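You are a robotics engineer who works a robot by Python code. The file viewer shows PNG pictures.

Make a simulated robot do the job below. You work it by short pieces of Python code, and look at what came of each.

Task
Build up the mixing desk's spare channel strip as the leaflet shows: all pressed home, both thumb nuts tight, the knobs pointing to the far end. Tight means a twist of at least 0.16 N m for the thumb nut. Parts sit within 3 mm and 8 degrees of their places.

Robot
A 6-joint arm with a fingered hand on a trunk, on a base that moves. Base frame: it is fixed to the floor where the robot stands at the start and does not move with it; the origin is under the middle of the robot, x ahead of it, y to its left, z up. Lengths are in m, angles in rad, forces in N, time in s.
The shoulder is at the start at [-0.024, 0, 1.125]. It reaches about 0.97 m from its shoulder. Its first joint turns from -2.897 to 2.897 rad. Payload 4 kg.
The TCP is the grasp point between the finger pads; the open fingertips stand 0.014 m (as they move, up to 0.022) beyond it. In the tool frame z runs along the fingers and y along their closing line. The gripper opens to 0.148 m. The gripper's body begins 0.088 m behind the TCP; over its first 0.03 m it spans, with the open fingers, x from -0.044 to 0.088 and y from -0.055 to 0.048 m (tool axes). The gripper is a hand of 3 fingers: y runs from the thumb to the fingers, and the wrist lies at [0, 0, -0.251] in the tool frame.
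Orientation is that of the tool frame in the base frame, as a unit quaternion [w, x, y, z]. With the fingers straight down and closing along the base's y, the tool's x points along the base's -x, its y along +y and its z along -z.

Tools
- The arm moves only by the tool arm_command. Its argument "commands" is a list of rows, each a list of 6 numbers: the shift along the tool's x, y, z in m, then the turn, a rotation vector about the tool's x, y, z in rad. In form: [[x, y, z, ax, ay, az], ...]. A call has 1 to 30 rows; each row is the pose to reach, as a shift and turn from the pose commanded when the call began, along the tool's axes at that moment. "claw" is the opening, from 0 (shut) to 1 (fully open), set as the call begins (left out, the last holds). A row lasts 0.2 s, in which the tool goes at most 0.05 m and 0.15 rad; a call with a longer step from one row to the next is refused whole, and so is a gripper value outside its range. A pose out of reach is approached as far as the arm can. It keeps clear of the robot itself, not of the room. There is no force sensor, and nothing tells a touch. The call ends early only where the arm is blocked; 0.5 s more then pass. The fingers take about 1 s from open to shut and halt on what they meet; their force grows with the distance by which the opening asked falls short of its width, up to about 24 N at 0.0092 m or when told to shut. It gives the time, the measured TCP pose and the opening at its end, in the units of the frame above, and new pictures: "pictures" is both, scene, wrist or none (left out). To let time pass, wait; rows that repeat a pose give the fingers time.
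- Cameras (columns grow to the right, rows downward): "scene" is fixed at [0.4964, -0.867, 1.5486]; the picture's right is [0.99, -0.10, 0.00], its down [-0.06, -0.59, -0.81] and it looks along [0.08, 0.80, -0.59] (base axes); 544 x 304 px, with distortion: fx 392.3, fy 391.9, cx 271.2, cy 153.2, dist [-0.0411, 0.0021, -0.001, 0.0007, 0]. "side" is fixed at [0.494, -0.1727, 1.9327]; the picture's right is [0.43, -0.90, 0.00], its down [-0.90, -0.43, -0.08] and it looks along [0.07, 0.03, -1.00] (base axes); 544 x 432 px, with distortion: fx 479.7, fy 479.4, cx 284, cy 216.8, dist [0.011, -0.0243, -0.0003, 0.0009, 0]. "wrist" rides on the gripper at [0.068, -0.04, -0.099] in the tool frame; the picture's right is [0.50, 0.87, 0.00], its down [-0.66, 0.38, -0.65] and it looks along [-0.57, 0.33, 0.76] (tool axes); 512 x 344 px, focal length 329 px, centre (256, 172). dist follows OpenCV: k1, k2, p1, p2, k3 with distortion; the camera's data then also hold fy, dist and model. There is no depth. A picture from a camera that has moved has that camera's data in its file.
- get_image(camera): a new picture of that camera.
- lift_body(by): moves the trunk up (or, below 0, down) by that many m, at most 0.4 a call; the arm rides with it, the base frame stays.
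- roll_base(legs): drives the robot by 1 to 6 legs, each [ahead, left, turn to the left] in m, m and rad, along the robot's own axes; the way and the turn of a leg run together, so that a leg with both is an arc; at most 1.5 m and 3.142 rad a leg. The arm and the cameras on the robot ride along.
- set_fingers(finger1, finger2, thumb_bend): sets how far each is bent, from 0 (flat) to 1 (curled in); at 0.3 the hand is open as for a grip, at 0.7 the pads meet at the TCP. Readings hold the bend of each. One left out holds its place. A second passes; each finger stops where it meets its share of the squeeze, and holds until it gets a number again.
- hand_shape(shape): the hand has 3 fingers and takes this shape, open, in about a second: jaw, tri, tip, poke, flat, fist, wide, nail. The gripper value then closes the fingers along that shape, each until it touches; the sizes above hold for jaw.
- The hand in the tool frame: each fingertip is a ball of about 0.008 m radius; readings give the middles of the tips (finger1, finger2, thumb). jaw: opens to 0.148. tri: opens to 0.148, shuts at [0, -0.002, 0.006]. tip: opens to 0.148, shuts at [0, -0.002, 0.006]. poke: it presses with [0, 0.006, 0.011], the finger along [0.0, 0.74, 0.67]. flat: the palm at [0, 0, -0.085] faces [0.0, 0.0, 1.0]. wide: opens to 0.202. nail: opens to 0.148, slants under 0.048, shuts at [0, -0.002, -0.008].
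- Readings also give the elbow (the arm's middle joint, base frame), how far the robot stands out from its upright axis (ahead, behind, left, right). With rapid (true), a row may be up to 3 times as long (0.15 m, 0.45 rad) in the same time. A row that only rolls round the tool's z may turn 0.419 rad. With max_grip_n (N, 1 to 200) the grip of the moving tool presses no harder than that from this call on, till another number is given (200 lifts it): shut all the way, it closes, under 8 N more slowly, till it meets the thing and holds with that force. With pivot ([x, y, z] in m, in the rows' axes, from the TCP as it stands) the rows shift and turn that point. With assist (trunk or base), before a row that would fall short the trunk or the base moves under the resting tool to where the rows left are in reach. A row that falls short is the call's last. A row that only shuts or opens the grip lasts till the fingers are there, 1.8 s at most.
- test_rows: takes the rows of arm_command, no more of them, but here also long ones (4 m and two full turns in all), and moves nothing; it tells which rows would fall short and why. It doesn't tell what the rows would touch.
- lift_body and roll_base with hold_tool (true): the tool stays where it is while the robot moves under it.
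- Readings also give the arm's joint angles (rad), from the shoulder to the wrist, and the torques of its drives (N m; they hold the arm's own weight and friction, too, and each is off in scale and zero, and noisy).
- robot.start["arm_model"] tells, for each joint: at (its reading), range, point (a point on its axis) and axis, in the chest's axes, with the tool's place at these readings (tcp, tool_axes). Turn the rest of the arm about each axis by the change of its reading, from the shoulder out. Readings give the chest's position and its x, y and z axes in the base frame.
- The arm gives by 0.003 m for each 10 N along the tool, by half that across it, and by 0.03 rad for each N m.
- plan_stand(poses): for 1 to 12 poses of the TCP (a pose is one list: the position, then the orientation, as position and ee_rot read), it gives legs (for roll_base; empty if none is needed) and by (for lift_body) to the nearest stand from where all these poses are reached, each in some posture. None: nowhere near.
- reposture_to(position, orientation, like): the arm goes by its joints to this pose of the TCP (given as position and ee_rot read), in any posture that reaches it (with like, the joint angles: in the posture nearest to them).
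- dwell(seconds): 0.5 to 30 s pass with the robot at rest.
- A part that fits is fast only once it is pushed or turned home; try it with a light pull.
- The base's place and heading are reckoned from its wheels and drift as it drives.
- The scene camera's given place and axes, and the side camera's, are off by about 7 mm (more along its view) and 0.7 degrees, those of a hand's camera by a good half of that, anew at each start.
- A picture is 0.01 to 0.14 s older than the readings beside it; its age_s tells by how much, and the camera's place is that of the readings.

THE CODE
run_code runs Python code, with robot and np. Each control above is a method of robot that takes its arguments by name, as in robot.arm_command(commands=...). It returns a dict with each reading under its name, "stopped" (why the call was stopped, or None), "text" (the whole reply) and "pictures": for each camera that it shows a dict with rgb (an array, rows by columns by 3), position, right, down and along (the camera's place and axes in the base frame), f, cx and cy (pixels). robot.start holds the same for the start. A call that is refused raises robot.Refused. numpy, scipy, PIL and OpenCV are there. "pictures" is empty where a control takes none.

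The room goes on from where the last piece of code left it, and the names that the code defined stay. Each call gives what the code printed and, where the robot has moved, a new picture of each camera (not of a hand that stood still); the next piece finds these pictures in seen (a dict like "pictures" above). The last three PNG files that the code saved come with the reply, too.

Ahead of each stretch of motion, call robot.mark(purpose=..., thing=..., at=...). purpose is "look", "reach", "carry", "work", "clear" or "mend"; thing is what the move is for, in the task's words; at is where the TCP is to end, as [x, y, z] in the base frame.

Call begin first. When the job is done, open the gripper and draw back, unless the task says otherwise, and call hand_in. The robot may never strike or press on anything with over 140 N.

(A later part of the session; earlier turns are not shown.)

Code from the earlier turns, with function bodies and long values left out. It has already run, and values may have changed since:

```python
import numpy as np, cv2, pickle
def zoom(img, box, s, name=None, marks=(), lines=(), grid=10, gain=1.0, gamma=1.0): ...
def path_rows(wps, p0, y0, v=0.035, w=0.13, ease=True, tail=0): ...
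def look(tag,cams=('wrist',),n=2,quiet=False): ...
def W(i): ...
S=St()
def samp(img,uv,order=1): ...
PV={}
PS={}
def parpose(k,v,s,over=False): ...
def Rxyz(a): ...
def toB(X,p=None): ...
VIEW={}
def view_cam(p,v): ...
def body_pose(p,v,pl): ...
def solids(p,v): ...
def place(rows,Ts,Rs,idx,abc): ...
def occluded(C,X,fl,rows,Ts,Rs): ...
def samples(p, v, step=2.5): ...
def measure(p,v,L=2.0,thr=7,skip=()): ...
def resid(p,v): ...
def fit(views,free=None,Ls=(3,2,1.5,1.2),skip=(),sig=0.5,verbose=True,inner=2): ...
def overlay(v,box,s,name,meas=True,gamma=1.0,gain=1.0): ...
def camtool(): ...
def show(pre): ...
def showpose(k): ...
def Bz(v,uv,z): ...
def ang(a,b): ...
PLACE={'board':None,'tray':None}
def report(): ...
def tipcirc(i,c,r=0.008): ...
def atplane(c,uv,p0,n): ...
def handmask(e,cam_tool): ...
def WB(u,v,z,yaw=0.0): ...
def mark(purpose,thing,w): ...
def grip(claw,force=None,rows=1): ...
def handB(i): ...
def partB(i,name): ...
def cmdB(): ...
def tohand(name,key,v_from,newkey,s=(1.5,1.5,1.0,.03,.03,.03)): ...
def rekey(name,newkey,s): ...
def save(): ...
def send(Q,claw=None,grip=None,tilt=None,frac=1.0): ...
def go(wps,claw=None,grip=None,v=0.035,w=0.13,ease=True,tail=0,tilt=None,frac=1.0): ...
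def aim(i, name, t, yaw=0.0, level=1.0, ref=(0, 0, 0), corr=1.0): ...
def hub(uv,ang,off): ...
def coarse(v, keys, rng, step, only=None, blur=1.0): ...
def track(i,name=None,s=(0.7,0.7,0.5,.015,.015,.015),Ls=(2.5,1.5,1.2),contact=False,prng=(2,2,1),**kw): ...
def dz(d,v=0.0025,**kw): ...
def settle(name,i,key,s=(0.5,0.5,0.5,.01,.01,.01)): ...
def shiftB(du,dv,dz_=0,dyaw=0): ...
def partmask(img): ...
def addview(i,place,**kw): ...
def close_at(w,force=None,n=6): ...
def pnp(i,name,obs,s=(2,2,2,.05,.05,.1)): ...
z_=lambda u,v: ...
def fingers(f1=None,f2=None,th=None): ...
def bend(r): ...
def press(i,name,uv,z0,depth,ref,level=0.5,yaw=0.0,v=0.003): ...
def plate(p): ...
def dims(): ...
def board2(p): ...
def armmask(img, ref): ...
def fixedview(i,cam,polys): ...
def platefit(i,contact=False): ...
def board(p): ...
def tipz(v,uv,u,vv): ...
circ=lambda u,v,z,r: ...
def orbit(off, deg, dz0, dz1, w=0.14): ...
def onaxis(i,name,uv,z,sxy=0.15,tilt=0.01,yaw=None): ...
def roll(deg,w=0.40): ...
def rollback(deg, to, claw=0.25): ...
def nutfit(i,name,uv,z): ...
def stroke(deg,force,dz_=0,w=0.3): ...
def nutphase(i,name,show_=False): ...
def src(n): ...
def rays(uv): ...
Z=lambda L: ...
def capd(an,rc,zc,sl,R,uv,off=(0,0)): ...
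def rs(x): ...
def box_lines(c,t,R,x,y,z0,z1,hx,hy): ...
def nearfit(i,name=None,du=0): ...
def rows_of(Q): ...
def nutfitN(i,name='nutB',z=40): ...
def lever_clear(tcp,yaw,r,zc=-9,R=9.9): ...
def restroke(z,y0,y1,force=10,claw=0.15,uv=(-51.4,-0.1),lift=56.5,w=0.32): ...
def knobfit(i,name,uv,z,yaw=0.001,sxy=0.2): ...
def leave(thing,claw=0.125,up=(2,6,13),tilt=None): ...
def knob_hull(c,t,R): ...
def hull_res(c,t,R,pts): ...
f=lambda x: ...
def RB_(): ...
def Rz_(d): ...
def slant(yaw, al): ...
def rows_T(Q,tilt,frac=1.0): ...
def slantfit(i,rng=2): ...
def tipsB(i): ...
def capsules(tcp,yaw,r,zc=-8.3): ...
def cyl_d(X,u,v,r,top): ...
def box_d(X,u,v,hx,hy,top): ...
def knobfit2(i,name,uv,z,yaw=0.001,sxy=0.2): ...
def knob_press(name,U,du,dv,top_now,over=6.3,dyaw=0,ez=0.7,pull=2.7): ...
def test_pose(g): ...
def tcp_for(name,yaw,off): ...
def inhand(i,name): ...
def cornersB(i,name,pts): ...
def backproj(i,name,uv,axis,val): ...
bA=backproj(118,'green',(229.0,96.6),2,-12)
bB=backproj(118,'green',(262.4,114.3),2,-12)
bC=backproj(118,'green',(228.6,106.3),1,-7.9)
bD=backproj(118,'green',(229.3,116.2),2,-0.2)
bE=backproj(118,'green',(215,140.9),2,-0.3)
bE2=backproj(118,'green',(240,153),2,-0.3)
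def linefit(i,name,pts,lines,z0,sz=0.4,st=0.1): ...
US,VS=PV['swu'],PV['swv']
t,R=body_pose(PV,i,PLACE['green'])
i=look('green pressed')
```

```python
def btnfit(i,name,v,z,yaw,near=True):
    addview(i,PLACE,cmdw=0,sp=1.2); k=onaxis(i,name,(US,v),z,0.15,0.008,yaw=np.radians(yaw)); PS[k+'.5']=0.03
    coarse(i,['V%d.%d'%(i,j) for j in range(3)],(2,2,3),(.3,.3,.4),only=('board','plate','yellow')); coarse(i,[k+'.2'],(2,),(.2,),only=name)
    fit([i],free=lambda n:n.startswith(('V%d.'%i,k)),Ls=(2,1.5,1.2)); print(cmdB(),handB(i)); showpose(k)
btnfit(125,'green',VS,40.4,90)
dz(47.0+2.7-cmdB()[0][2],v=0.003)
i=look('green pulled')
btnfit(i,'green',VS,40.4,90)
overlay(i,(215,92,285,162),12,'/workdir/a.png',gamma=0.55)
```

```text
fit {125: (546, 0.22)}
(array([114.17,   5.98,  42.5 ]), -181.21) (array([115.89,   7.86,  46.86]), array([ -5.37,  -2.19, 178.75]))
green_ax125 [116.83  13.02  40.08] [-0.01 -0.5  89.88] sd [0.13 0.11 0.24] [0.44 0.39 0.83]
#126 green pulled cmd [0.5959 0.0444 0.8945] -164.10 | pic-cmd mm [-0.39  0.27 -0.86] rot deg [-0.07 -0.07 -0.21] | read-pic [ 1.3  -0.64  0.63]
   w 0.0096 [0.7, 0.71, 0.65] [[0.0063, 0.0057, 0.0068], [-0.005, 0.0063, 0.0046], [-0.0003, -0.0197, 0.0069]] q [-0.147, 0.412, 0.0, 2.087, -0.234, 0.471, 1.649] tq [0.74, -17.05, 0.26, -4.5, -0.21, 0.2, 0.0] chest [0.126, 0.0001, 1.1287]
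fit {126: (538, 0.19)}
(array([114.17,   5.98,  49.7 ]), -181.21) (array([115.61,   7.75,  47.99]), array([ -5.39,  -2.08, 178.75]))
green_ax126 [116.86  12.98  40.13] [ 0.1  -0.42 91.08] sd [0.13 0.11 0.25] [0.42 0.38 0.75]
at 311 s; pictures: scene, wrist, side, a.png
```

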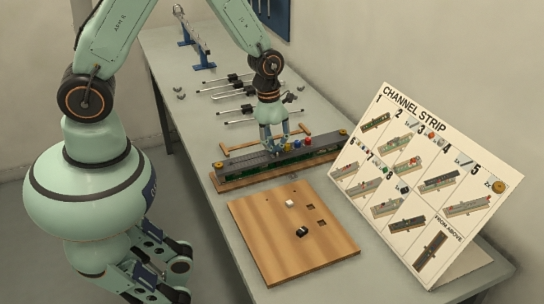

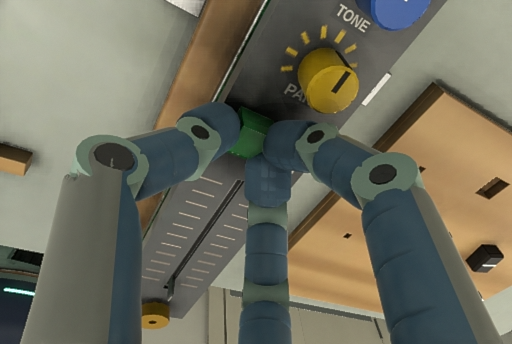

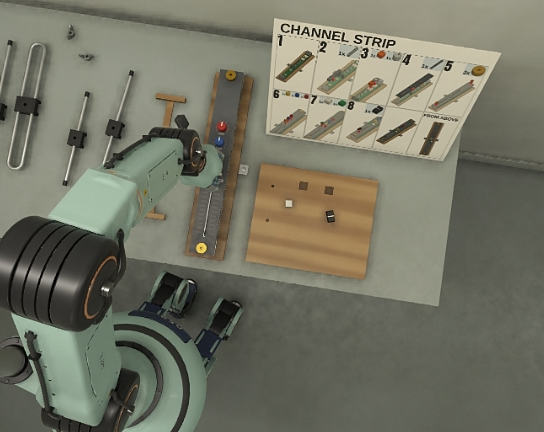

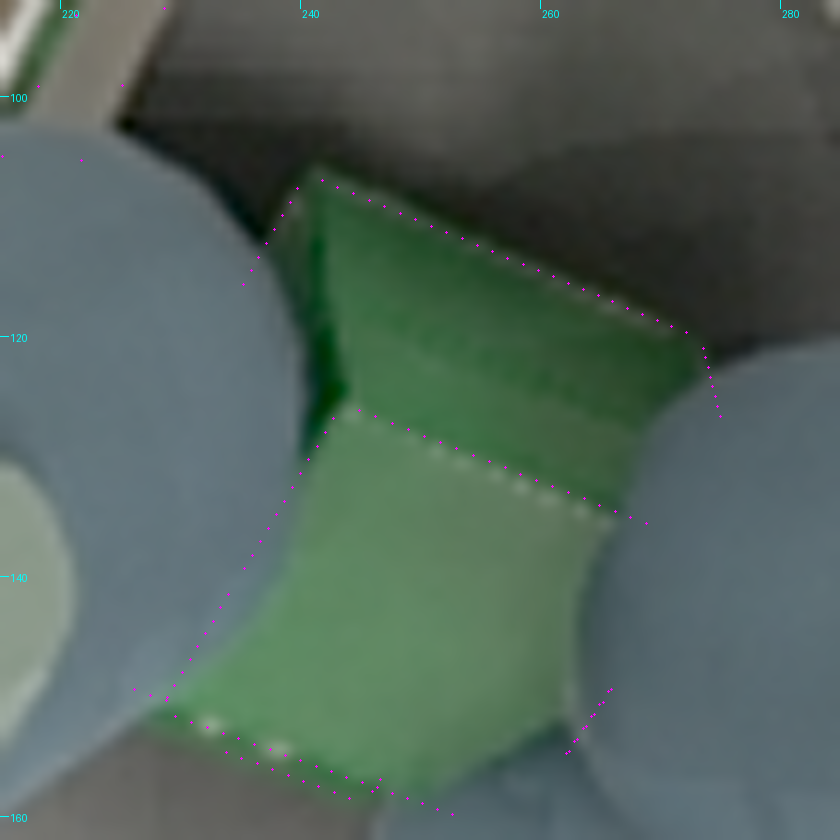

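```python
mark('clear','green button',shiftB(-1,-5,16))
r=fingers(0.69,0.69,0.56); print(r['bend'],r['fingertips'])
send(np.array([shiftB(-0.6,-3,-0.5),shiftB(-1,-5,0.5),shiftB(-1,-5.3,5),shiftB(-1,-5.3,11),shiftB(-1,-5.3,17)]))
i=look('green left')
btnfit(i,'green',VS,40.2,90)
overlay(i,(180,50,320,190),7,'/workdir/a.png',gamma=0.6)
```

```text
[0.69, 0.68, 0.55] [[0.0096, 0.0058, 0.0064], [-0.0112, 0.0033, 0.0059], [0.0004, -0.0372, 0.006]]
#127 green left cmd [0.5965 0.039  0.9115] -164.10 | pic-cmd mm [-1.53  0.63  0.57] rot deg [-0.09 -0.07 -0.15] | read-pic [ 0.83  0.26 -0.4 ]
   w 0.0252 [0.69, 0.69, 0.56] [[0.008, 0.0046, 0.0058], [-0.0085, 0.0046, 0.0058], [0.0002, -0.0339, 0.0061]] q [-0.138, 0.372, 0.0, 2.086, -0.216, 0.511, 1.621] tq [0.05, -15.58, 0.2, -5.02, 0.06, -0.01, 0.0] chest [0.1274, 0.0002, 1.1293]
fit {127: (678, 0.25)}
(array([113.17,   0.68,  66.7 ]), -181.21) (array([113.98,   3.83,  65.72]), array([ -5.42,  -2.06, 178.77]))
green_ax127 [116.71  13.02  40.1 ] [ 0.35 -0.22 90.31] sd [0.12 0.1  0.26] [0.38 0.39 0.6 ]
at 314 s; pictures: scene, wrist, side, a.png
```

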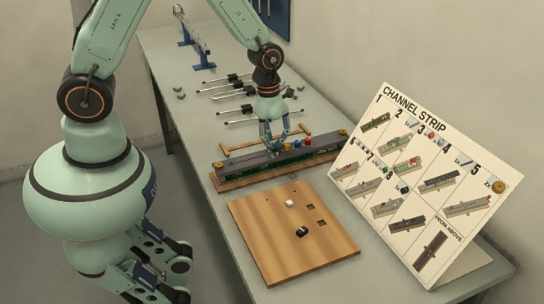

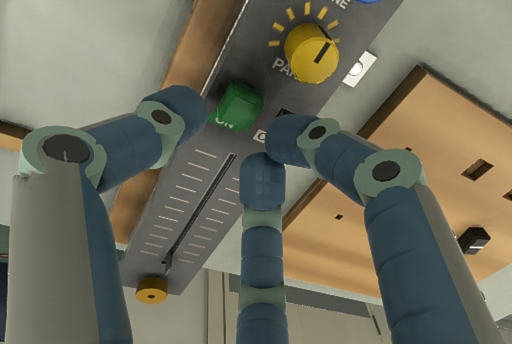

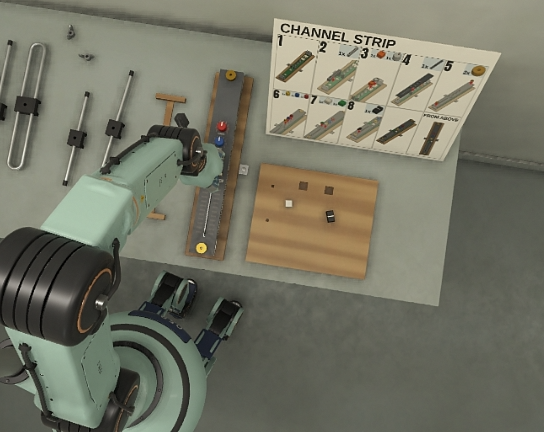

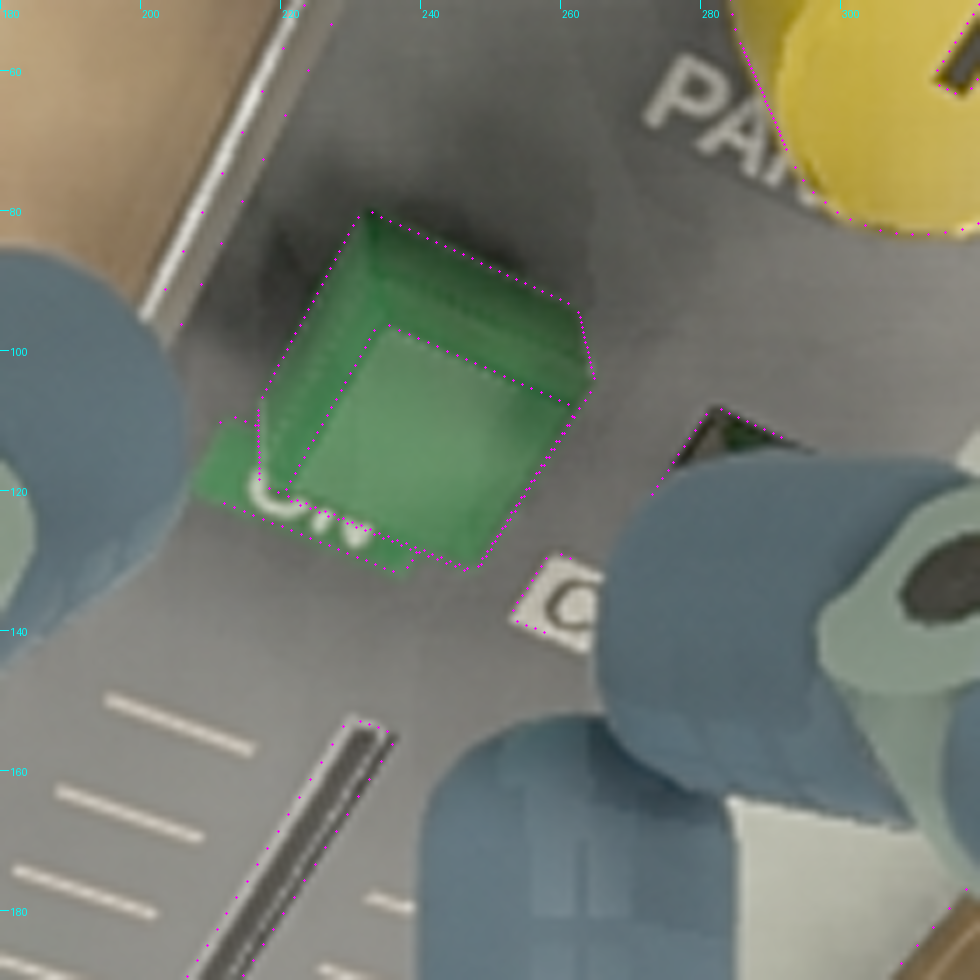

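```python
YWh=8.76-270; tw=tcp_for('white',YWh,(0,-13.2))+[-2.2,-0.8]; print(tw)
g=WB(tw[0],tw[1],22,YWh)
mark('reach','white button',WB(tw[0],tw[1],5.5,YWh))
go([WB(106,-10,80,-188),WB(tw[0]+4,tw[1]+14,52,YWh+5),g],tilt=np.eye(3),frac=0.6,w=0.135)
i=look('white hover')
track(i,'white',s=(.4,.4,0.2,.002,.002,.01)); print(inhand(i,'white'))
overlay(i,(180,50,330,200),6,'/workdir/a.png',gamma=0.9)
```

```text
[  63.7951 -175.9115]
#128 white hover cmd [ 0.6013 -0.1443  0.8668] -244.13 | pic-cmd mm [-0.22  0.53 -0.92] rot deg [ 0.04 -0.28  0.24] | read-pic [0.86 0.36 0.99]
   w 0.0248 [0.69, 0.69, 0.56] [[0.008, 0.0046, 0.0058], [-0.0085, 0.0046, 0.0058], [0.0002, -0.0339, 0.0061]] q [0.321, 0.536, 0.0, 1.953, 0.091, 0.525, 2.293] tq [0.79, -18.13, 0.28, -4.69, -0.07, 0.0, 0.0] chest [0.1275, 0.0001, 1.1293]
fit {128: (318, 0.22)}
cmd (array([  63.8 , -175.91,   22.  ]), -261.24) hand (array([  65.25, -175.15,   22.01]), array([ 0.07, -0.44, 98.77])) sd [0.12 0.15 0.09]
white_128 [  79.01 -173.12   -1.88] [-0.01 -0.01  8.24] sd [0.14 0.15 0.18] [0.11 0.11 0.35]
white in B (array([  79.01, -173.12,   -1.88]), array([-0.01, -0.01,  8.24]))
(array([ -0.1 , -13.73, -24.  ]), array([  0.4,   0. , -90.5]))
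at 317 s; pictures: scene, wrist, side, a.png
```

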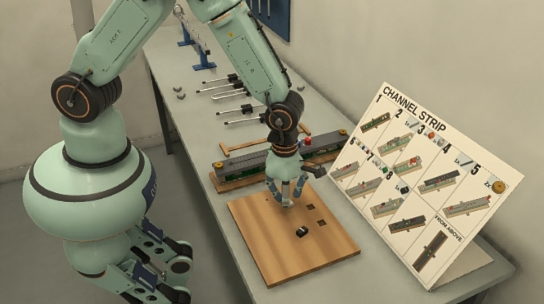

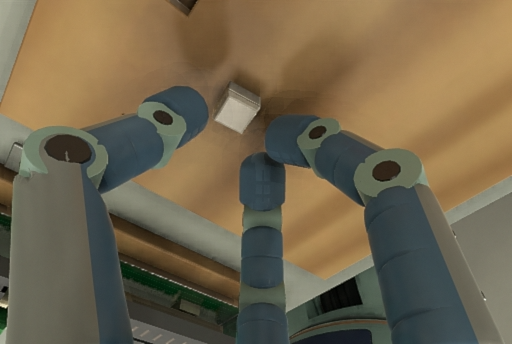

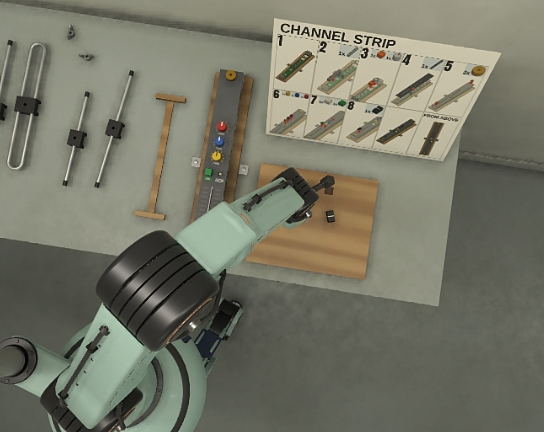

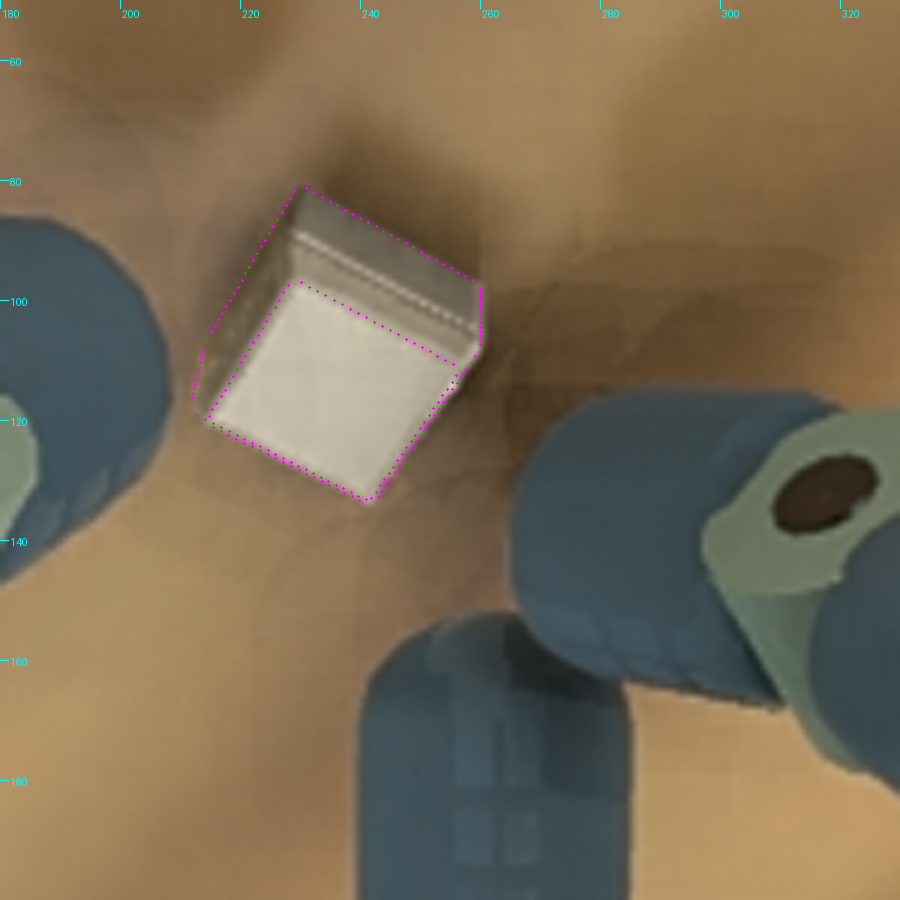

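```python
go([shiftB(0.7,-0.1,-6),shiftB(0.7,-0.1,-16.1)],v=0.006)
i=look('at white')
track(i,'white',s=(.4,.4,0.2,.002,.002,.01)); print(inhand(i,'white'))
overlay(i,(203,90,273,160),14,'/workdir/a.png',gamma=0.9)
```

```text
#129 at white cmd [ 0.602  -0.1442  0.8507] -244.13 | pic-cmd mm [-0.03  0.28  1.32] rot deg [-0.01 -0.3   0.29] | read-pic [ 0.27  1.6  -1.05]
   w 0.0248 [0.69, 0.69, 0.56] [[0.008, 0.0046, 0.0058], [-0.0085, 0.0046, 0.0058], [0.0002, -0.0339, 0.0061]] q [0.319, 0.572, 0.0, 1.946, 0.096, 0.494, 2.29] tq [0.74, -18.38, 0.06, -3.99, 0.06, -0.11, 0.02] chest [0.1275, 0.0001, 1.1293]
fit {129: (269, 0.17)}
cmd (array([  64.5 , -176.01,    5.9 ]), -261.24) hand (array([  66.88, -176.41,    6.58]), array([ 0.15, -0.25, 99.05])) sd [0.11 0.18 0.1 ]
white_129 [  79.28 -173.36   -1.88] [-0.01  0.01  8.22] sd [0.16 0.17 0.17] [0.11 0.11 0.35]
white in B (array([  79.28, -173.36,   -1.88]), array([-0.01,  0.01,  8.22]))
(array([  1.05, -12.68,  -8.52]), array([  0.3,   0.1, -90.8]))
at 318 s; pictures: scene, wrist, side, a.png
```

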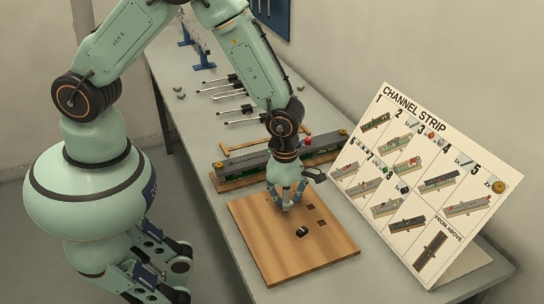

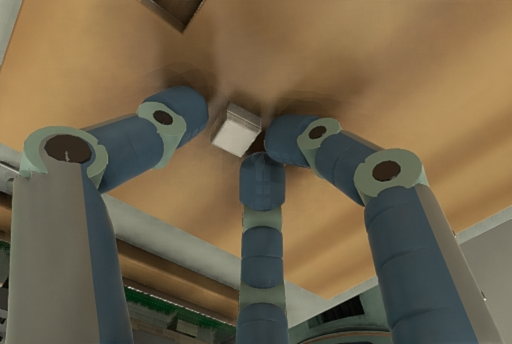

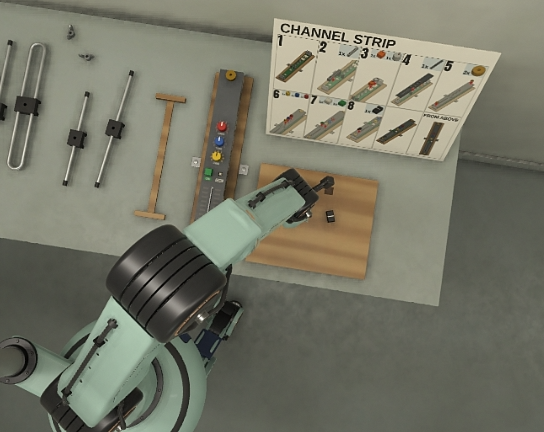

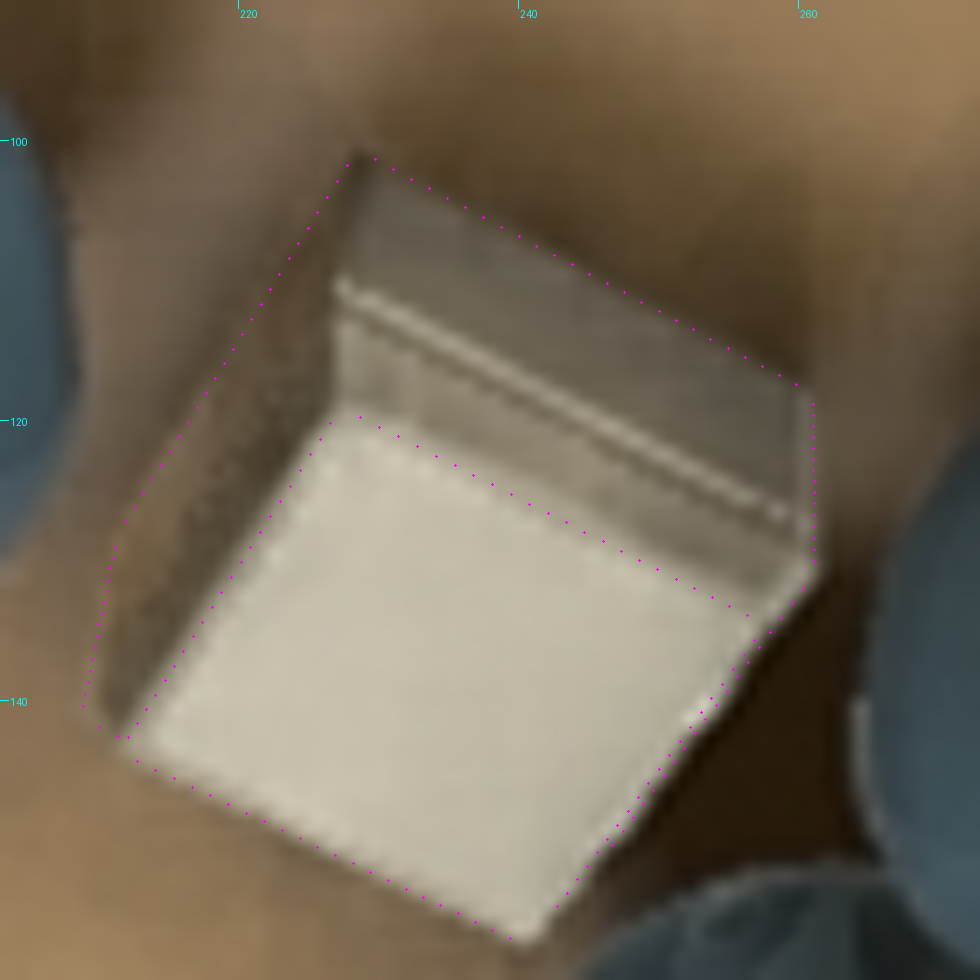

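```python
g=shiftB(0.5,1.05,-0.5,-0.6)
send(np.array([g]),grip=7)
close_at(g,7,n=5); print(S.r['width'],S.r['fingertips'])
i=look('white gripped',quiet=True)
zoom(W(i),(215,97,285,167),14,'/workdir/a.png',gamma=0.9,grid=5)
```

```text
0.0147 [[0.005, 0.0016, 0.0068], [-0.005, 0.0024, 0.0063], [-0.0008, -0.026, 0.0061]]
at 320 s; pictures: scene, wrist, side, a.png
```

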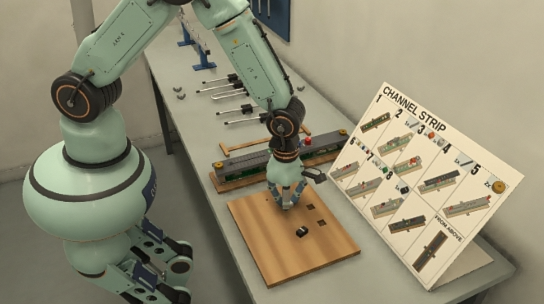

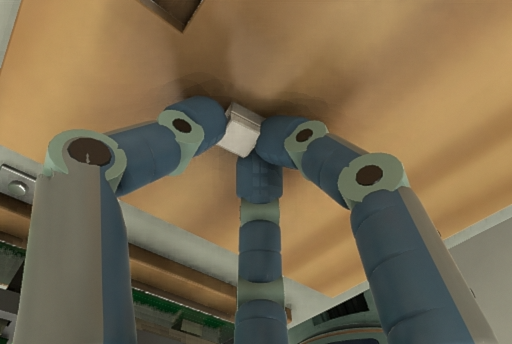

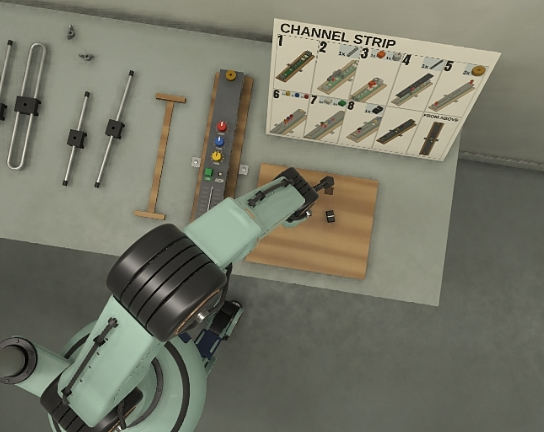

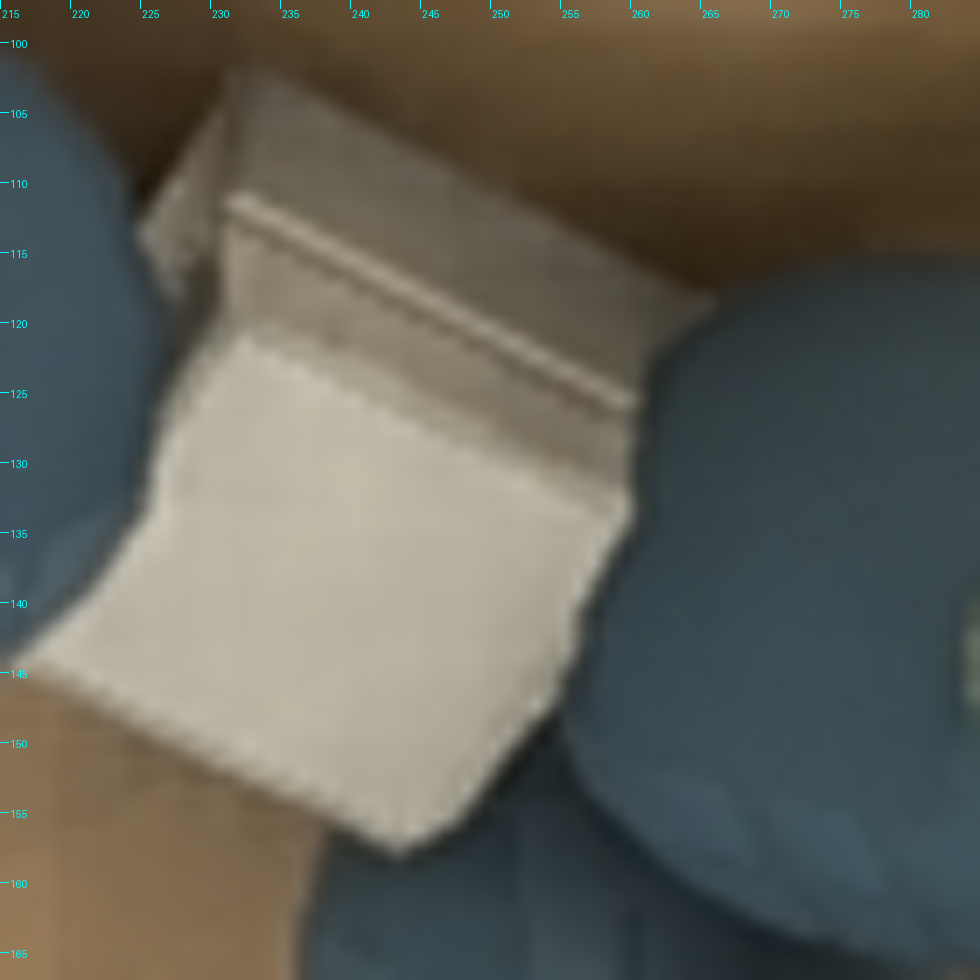

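```python
u0,v0,z0=toB(S.p)
g=WB(US-9.5-1.8,-VS-0.8,62.0,-269.5)
mark('carry','white button',WB(US-10,-VS,48,-269.5))
Q1=path_rows([WB(u0,v0,z0+14,cmdB()[1])],S.p,S.yaw,v=0.005,ease=False)
Q2=path_rows([WB(u0+6,v0+22,56,-263),WB(US-20,-VS-22,74,-268.5),g],Q1[-1][:3],Q1[-1][3])
Q=np.vstack([Q1,Q2]); tx=robot.test_rows(commands=rows_T(Q,np.eye(3)))['text']; print(tx)
if tx.startswith('every'):
    send(Q,claw=0.0,grip=18)
    i=look('white hover stem')
    parpose('whiteH',[0.5,-9.5,-7.8,0,0,np.radians(-90.5)],(2,2,1,.03,.03,.1),True); PLACE['white']=('whiteH','hand')
    addview(i,PLACE); VIEW[i]['skip']=('white/',)
    coarse(i,['V%d.%d'%(i,k) for k in range(3)],(3,3,3),(.4,.4,.5),only=('plate','board','yellow','green','nut'))
    fit([i],free=lambda k:k.startswith('V%d.'%i),Ls=(2.5,1.5,1.2)); print(cmdB(),handB(i))
    zoom(W(i),(215,92,285,162),14,'/workdir/b.png',gamma=0.8,grid=5)
    overlay(i,(100,0,400,280),4,'/workdir/a.png',gamma=0.7)
```

```text
every row is in reach
fingertips at the last pose, as now bent (base frame): [[0.593, 0.018, 0.9], [0.59, 0.029, 0.901], [0.619, 0.032, 0.901]]
#131 white hover stem cmd [0.5935 0.023  0.9068] -252.39 | pic-cmd mm [-2.36  1.8  -0.73] rot deg [-0.05  0.04 -0.07] | read-pic [ 1.41  0.12 -0.89]
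   w 0.0147 [0.71, 0.71, 0.6] [[0.0052, 0.0005, 0.0068], [-0.0047, 0.001, 0.0053], [0.0001, -0.0252, 0.0054]] q [-0.052, 0.396, 0.0, 2.056, -0.014, 0.557, 2.902] tq [0.45, -15.81, 0.06, -4.96, 0.09, -0.06, 0.01] chest [0.1274, 0.0001, 1.1293]
fit {131: (505, 0.28)}
(array([105.55, -13.75,  62.  ]), -269.5) (array([106.28, -12.62,  60.13]), array([ 0.09,  0.05, 90.46]))
at 323 s; pictures: scene, wrist, side, b.png, a.png
```

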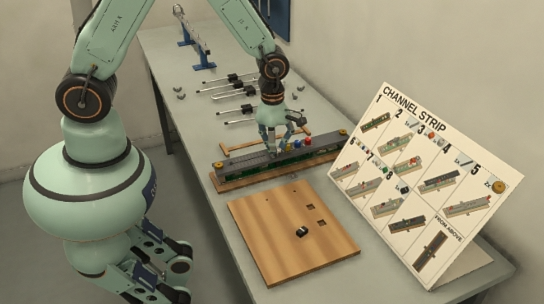

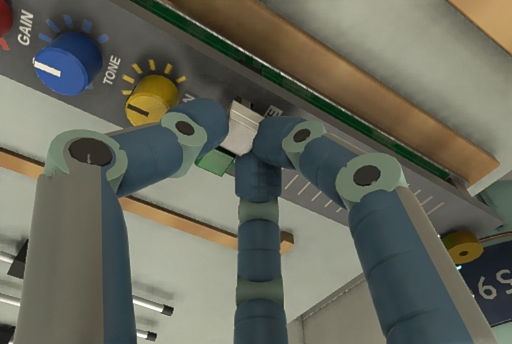

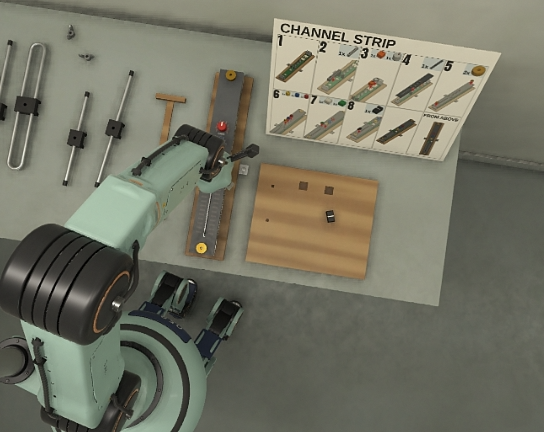

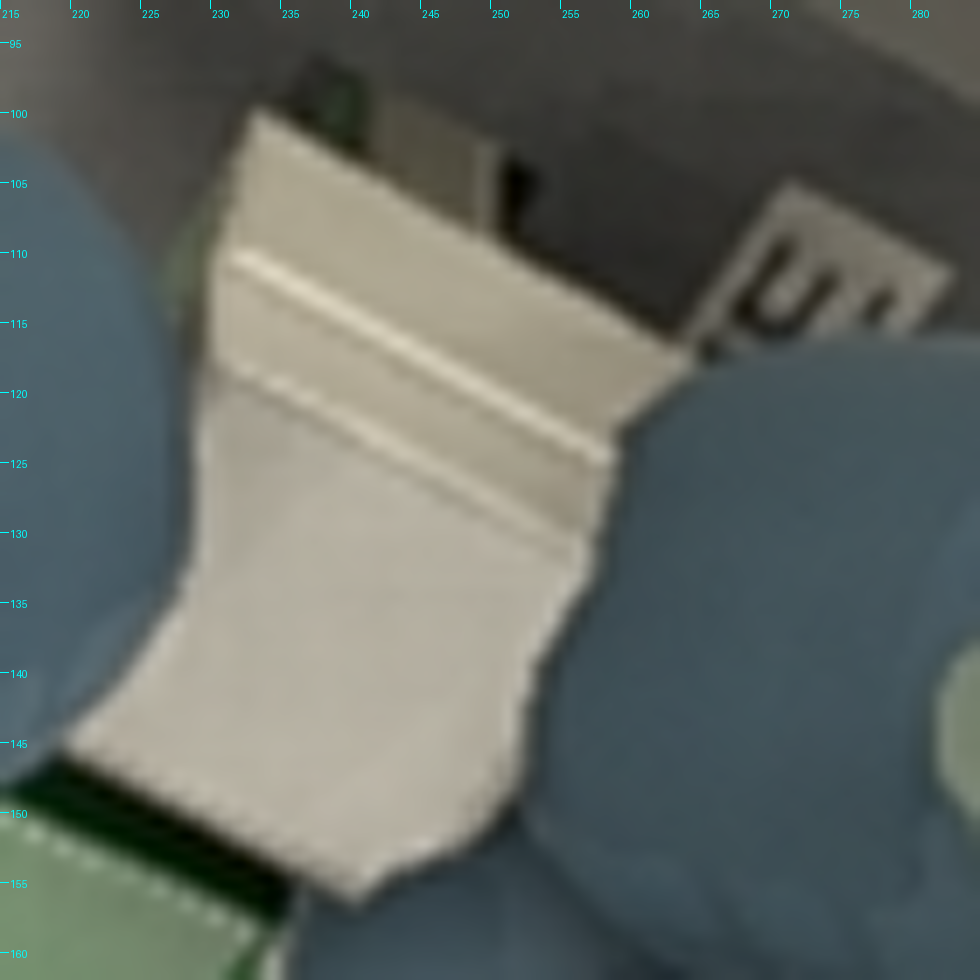

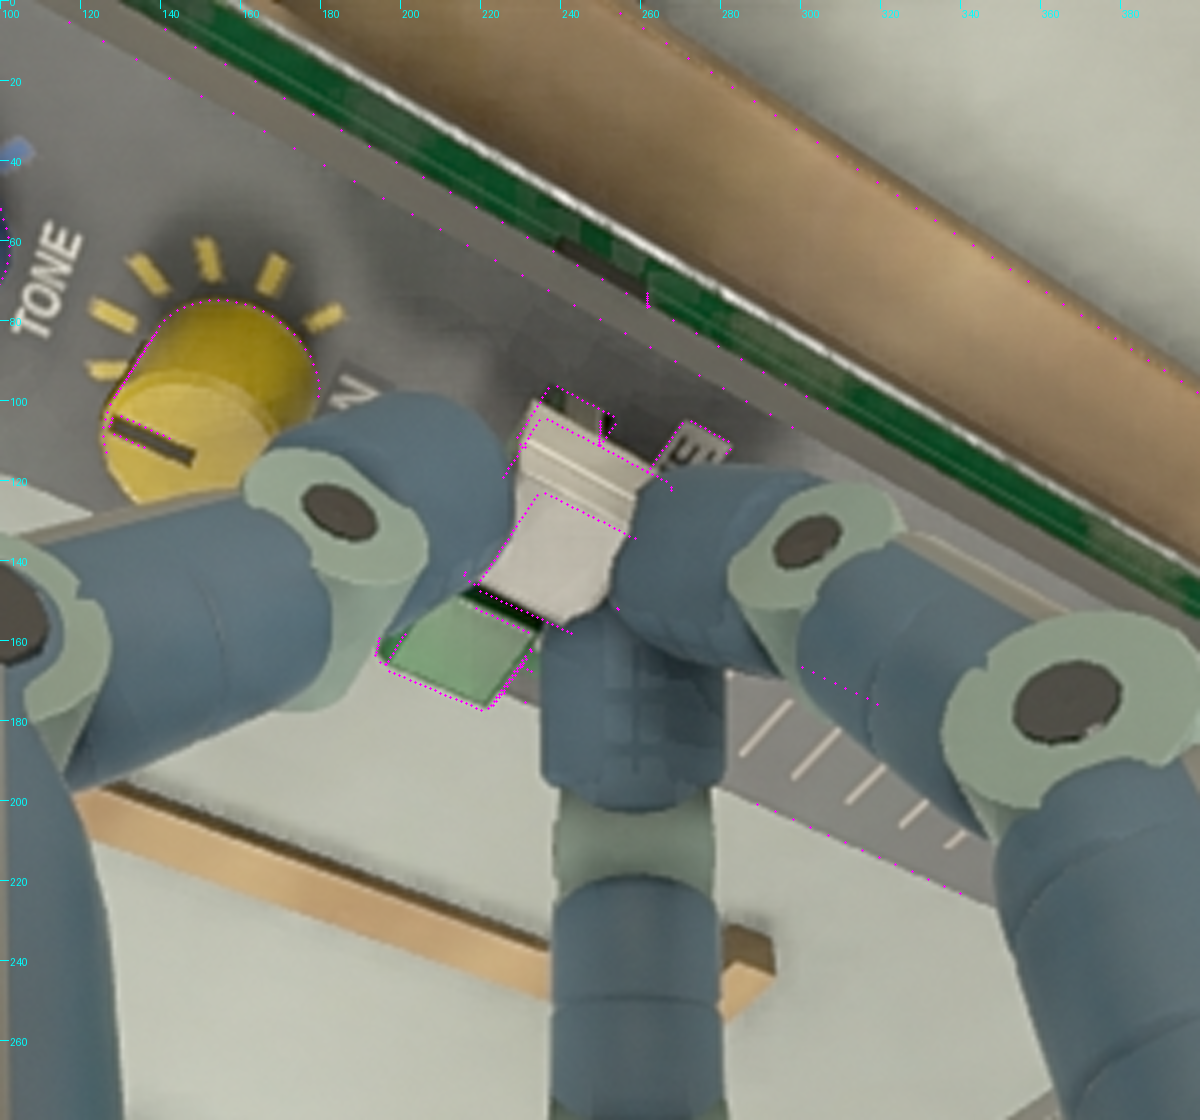

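```python
bp=lambda uv,ax,val:backproj(129,'white',uv,ax,val)
wA=bp((228.5,100.7),2,-12); wB=bp((261.2,118.2),2,-12); wC=bp((227.5,110.6),1,-7.9); wC2=bp((258.4,126.6),1,-7.9)
wD=bp((228.7,119.9),2,-0.2); wD2=bp((255.9,133.9),2,-0.2); wE=bp((213.7,144.9),2,-0.3); wE2=bp((238.7,156.8),2,-0.3); wG=bp((240.5,157.5),2,-0.3)
for x in (wA,wB,wC,wC2,wD,wD2,wE,wE2,wG): print(x.round(2))
linefit(131,'white',[(wA,(233.2,99.7)),(wC,(231.6,110.3)),(wG,(240.6,156.8))],
  [(wA,wB,[(249.3,108.6),(263.6,116.6)]),(wC,wC2,[(257.9,124.3)]),(wD,wD2,[(232.1,118.3),(254.3,130.4)]),(wE,wE2,[(220.4,145.9),(235.7,154.4)])],-7.6,0.6)
t,R=body_pose(PV,131,PLACE['white']); print(partB(131,'white'),'bottom',t-12*R[:,2])
zoom(W(131),(215,92,285,162),14,'/workdir/b.png',gamma=0.8,grid=5,marks=[tuple(u) for u in cornersB(131,'white',[wA,wB,wC,wC2,wD,wD2,wE,wE2,wG])])
```

```text
[  7.93  -7.93 -12.  ]
[ -7.98  -7.93 -12.  ]
[ 7.73 -7.9  -4.24]
[-6.61 -7.9  -4.36]
[ 6.25 -6.74 -0.2 ]
[-6.16 -6.72 -0.2 ]
[ 5.8   7.17 -0.3 ]
[-6.07  7.17 -0.3 ]
[-6.91  7.1  -0.3 ]
res [-0.5 -0.8  0.5 -0.8  1.  -0.   0.3  0.9  0.3  0.3  0.9 -0.2 -0.5  0.2 -0.1  0.1]
whiteH [ -0.57 -12.17  -7.34] [ -1.5    1.52 -94.98] sd [0.26 0.15 0.44] [1.22 0.62 0.64]
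(array([118.45, -13.07,  52.78]), array([-1.42, -1.46, -4.55])) bottom [118.7542 -13.3694  40.7904]
at 323 s; pictures: b.png
```

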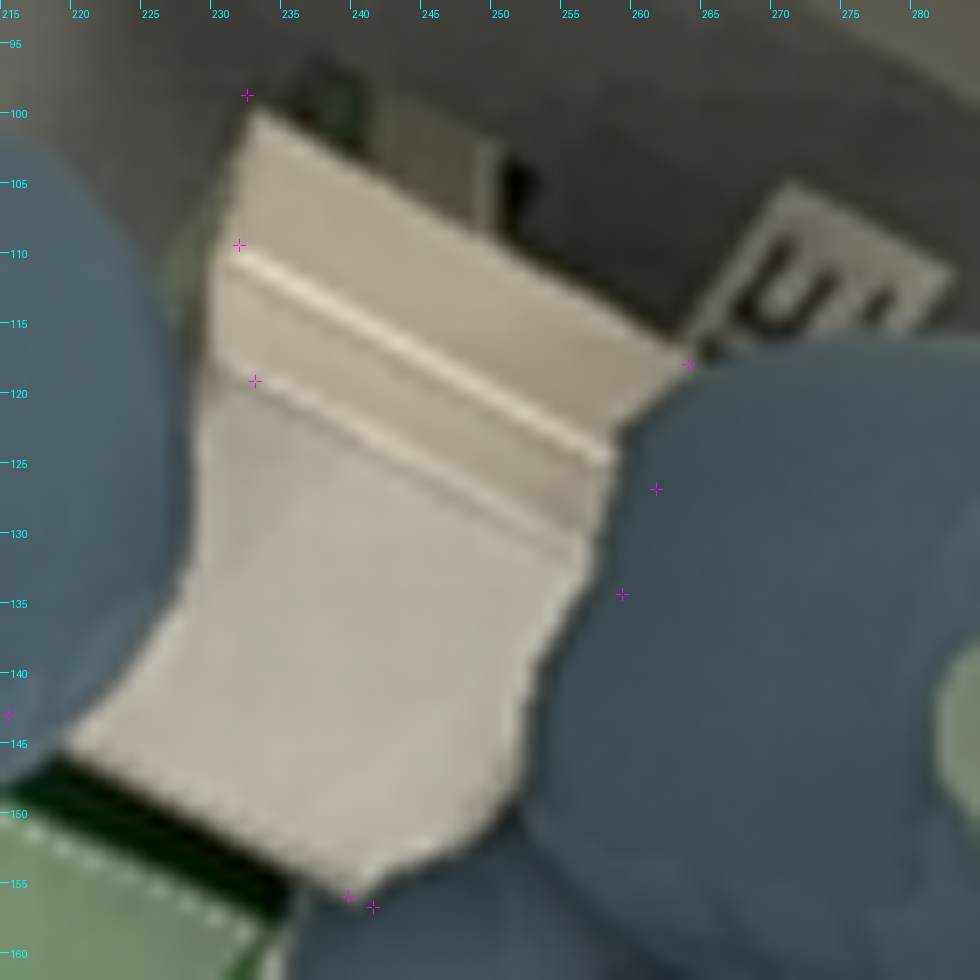

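```python
def edge_pts(i,a,b,mode='edge',L=2.0,n=10):
    img=np.asarray(W(i),np.float32); a=np.array(a,float); b=np.array(b,float); T=(b-a)/np.linalg.norm(b-a); N=np.array([T[1],-T[0]])
    ts=np.arange(-L-1,L+1.01,0.1); out=[]
    for s_ in np.linspace(0,1,n):
        p=a+(b-a)*s_; pr=sum(samp(img,(p+ts[:,None]*N+k*T)[None])[0] for k in (-1.2,-0.6,0,0.6,1.2))/5
        if mode=='edge': g=np.linalg.norm(pr[10:]-pr[:-10],axis=1); tg=ts[5:-5]
        else: l=pr.sum(1); g=2*l[10:-10]-l[20:]-l[:-20]; tg=ts[10:-10]
        w=np.maximum(g-0.6*g.max(),0); out.append(p+N*(w@tg)/w.sum())
    return np.array(out)
def cal_line(i,name,pts,axis,val):
    X=np.array([backproj(i,name,u,axis,val) for u in pts]); return X
E129=dict(bot=edge_pts(129,(231,101.9),(258,116.5)),ridge=edge_pts(129,(230,111.8),(257,125.9),'line'),far=edge_pts(129,(215,145.5),(237,156)),vert=edge_pts(129,(226.9,112.5),(226.8,117.5),n=3))
for k,(ax,val) in dict(bot=(2,-12),ridge=(1,-7.9),far=(2,-0.3),vert=(1,-7.6)).items():
    X=cal_line(129,'white',E129[k],ax,val); print(k,X[0].round(2),X[-1].round(2),X.mean(0).round(2),X.std(0).round(2))
E131=dict(bot=edge_pts(131,(235.5,101),(261,115.2)),ridge=edge_pts(131,(233.5,111.3),(256,123.3),'line'),far=edge_pts(131,(222,146.8),(234,153.5),n=6),vert=edge_pts(131,(230.1,112),(229.8,117),n=3))
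for k in E131:
    p=np.polyfit(E131[k][:,0],E131[k][:,1],1); q=np.polyfit(E129[k][:,0],E129[k][:,1],1); print(k,round(p[0],3),round(q[0],3),E131[k][[0,-1]].round(1).tolist())
```

```text
bot [  6.76  -7.61 -12.  ] [ -6.37  -7.9  -12.  ] [  0.26  -7.84 -12.  ] [4.19 0.09 0.  ]
ridge [ 6.63 -7.9  -4.26] [-5.97 -7.9  -4.47] [ 0.4  -7.9  -4.34] [4.01 0.   0.05]
far [ 5.22  7.01 -0.3 ] [-5.22  7.07 -0.3 ] [ 0.04  7.06 -0.3 ] [3.34 0.05 0.  ]
vert [ 7.71 -7.6  -3.24] [ 7.43 -7.6   0.25] [ 7.57 -7.6  -1.49] [0.11 0.   1.42]
bot 0.565 0.514 [[235.5, 101.0], [260.8, 115.5]]
ridge 0.552 0.517 [[233.7, 111.0], [256.0, 123.3]]
far 0.527 0.487 [[222.0, 146.8], [234.2, 153.2]]
vert -64.558 -116.592 [[230.0, 112.0], [230.0, 117.0]]
at 323 s; pictures: none, as the robot has not moved
```

```python
WL=dict(bot=((6.76,-7.80,-12),(-6.37,-7.90,-12)),ridge=((6.63,-7.9,-4.29),(-5.97,-7.9,-4.41)),far=((5.22,7.03,-0.3),(-5.22,7.09,-0.3)),vert=((7.71,-7.6,-3.24),(7.43,-7.6,0.25)))
def whitefit(i,E,pts,z0,sz=0.6):
    linefit(i,'white',pts,[(WL[k][0],WL[k][1],[tuple(u) for u in E[k][[0,len(E[k])//2,-1]]]) for k in E],z0,sz)
    t,R=body_pose(PV,i,VIEW[i]['place']['white']); print(partB(i,'white'),'bottom',(t-12*R[:,2]).round(2))
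whitefit(131,E131,[(wA,(233.2,99.7)),(wC,(231.3,110.0))],-7.6)
zoom(W(131),(215,92,285,162),14,'/workdir/b.png',gamma=0.8,grid=5,marks=[tuple(u) for u in cornersB(131,'white',[wA,wB,wC,wC2,wD,wD2,wE,wE2,wG])])
```

```text
res [-0.  -0.  -0.2 -0.2  0.2  0.2  0.   0.1  0.1  0.2 -0.2 -0.2 -0.3 -0.4 -0.1  0.1  0.4  0.2  0.1]
whiteH [ -0.67 -12.2   -6.9 ] [  3.33   2.33 -90.88] sd [0.27 0.15 0.45] [0.89 0.77 0.76]
(array([118.48, -13.18,  53.22]), array([-2.27,  3.36, -0.28])) bottom [117.78 -13.66  41.25]
at 323 s; pictures: b.png
```

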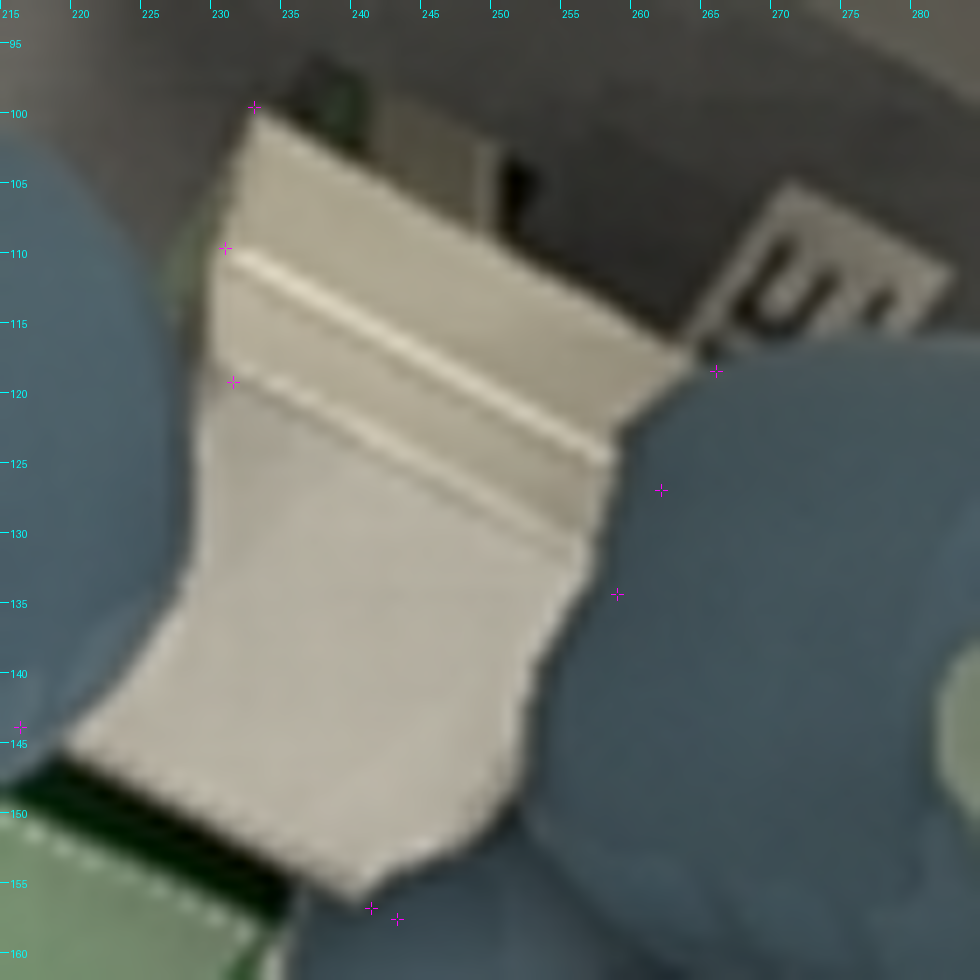

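```python
for j,d in enumerate((0.18,0.11,-0.25)): PV['whiteH.%d'%j]+=d
g,T=aim(131,'white',(US,-VS,36.3),yaw=0,level=0.85,ref=(0,0,-12))
print(toB(g[:3]),np.degrees(g[3]-PV['B.t']))
mid=list(g); mid[2]+=0.0025
Q=path_rows([mid,g],S.p,S.yaw,v=0.0016,ease=False); print(len(Q))
tx=robot.test_rows(commands=rows_T(Q,T,0.6))['text']; print(tx)
def viewfit(i,contact=False,skip=('white/',)):
    addview(i,PLACE,**(dict(cmdw=0,sp=1.2) if contact else {})); VIEW[i]['skip']=skip
    coarse(i,['V%d.%d'%(i,k) for k in range(3)],(3,3,3),(.4,.4,.5),only=('plate','board','yellow','green','nut','blue'))
    fit([i],free=lambda k:k.startswith('V%d.'%i),Ls=(2.5,1.5,1.2)); print(cmdB(),handB(i))
if tx.startswith('every'):
    send(Q,tilt=T,frac=0.6)
    i=look('white low'); viewfit(i)
    t,R=body_pose(PV,i,PLACE['white']); print(partB(i,'white'),'bottom',t-12*R[:,2])
    zoom(W(i),(215,92,285,162),14,'/workdir/b.png',gamma=0.8,grid=5,marks=[tuple(u) for u in cornersB(i,'white',[wA,wB,wC,wC2,wD,wD2,wE,wE2,wG])])
```

```text
[103.7957 -13.9252  56.7245] -269.10102770640003
4
every row is in reach
fingertips at the last pose, as now bent (base frame): [[0.593, 0.018, 0.896], [0.59, 0.028, 0.896], [0.616, 0.031, 0.898]]
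#132 white low cmd [0.5918 0.0223 0.9016] -251.99 | pic-cmd mm [-1.51  0.72 -0.73] rot deg [-0.01  0.06  0.07] | read-pic [ 0.58 -1.42  0.28]
   w 0.0147 [0.71, 0.71, 0.6] [[0.0052, 0.0005, 0.0068], [-0.0047, 0.001, 0.0053], [0.0001, -0.0252, 0.0054]] q [-0.021, 0.391, 0.0, 2.091, 0.091, 0.49, 2.773] tq [0.05, -16.1, 0.03, -4.7, 0.14, -0.13, 0.0] chest [0.1276, -0.0, 1.1293]
fit {132: (497, 0.32)}
(array([103.8 , -13.93,  56.72]), -269.1) (array([105.37, -14.32,  55.82]), array([ 2.35, -2.73, 91.  ]))
(array([117.8 , -14.33,  49.25]), array([-0.04,  0.56,  0.14])) bottom [117.6786 -14.338   37.2511]
at 324 s; pictures: scene, wrist, side, b.png
```

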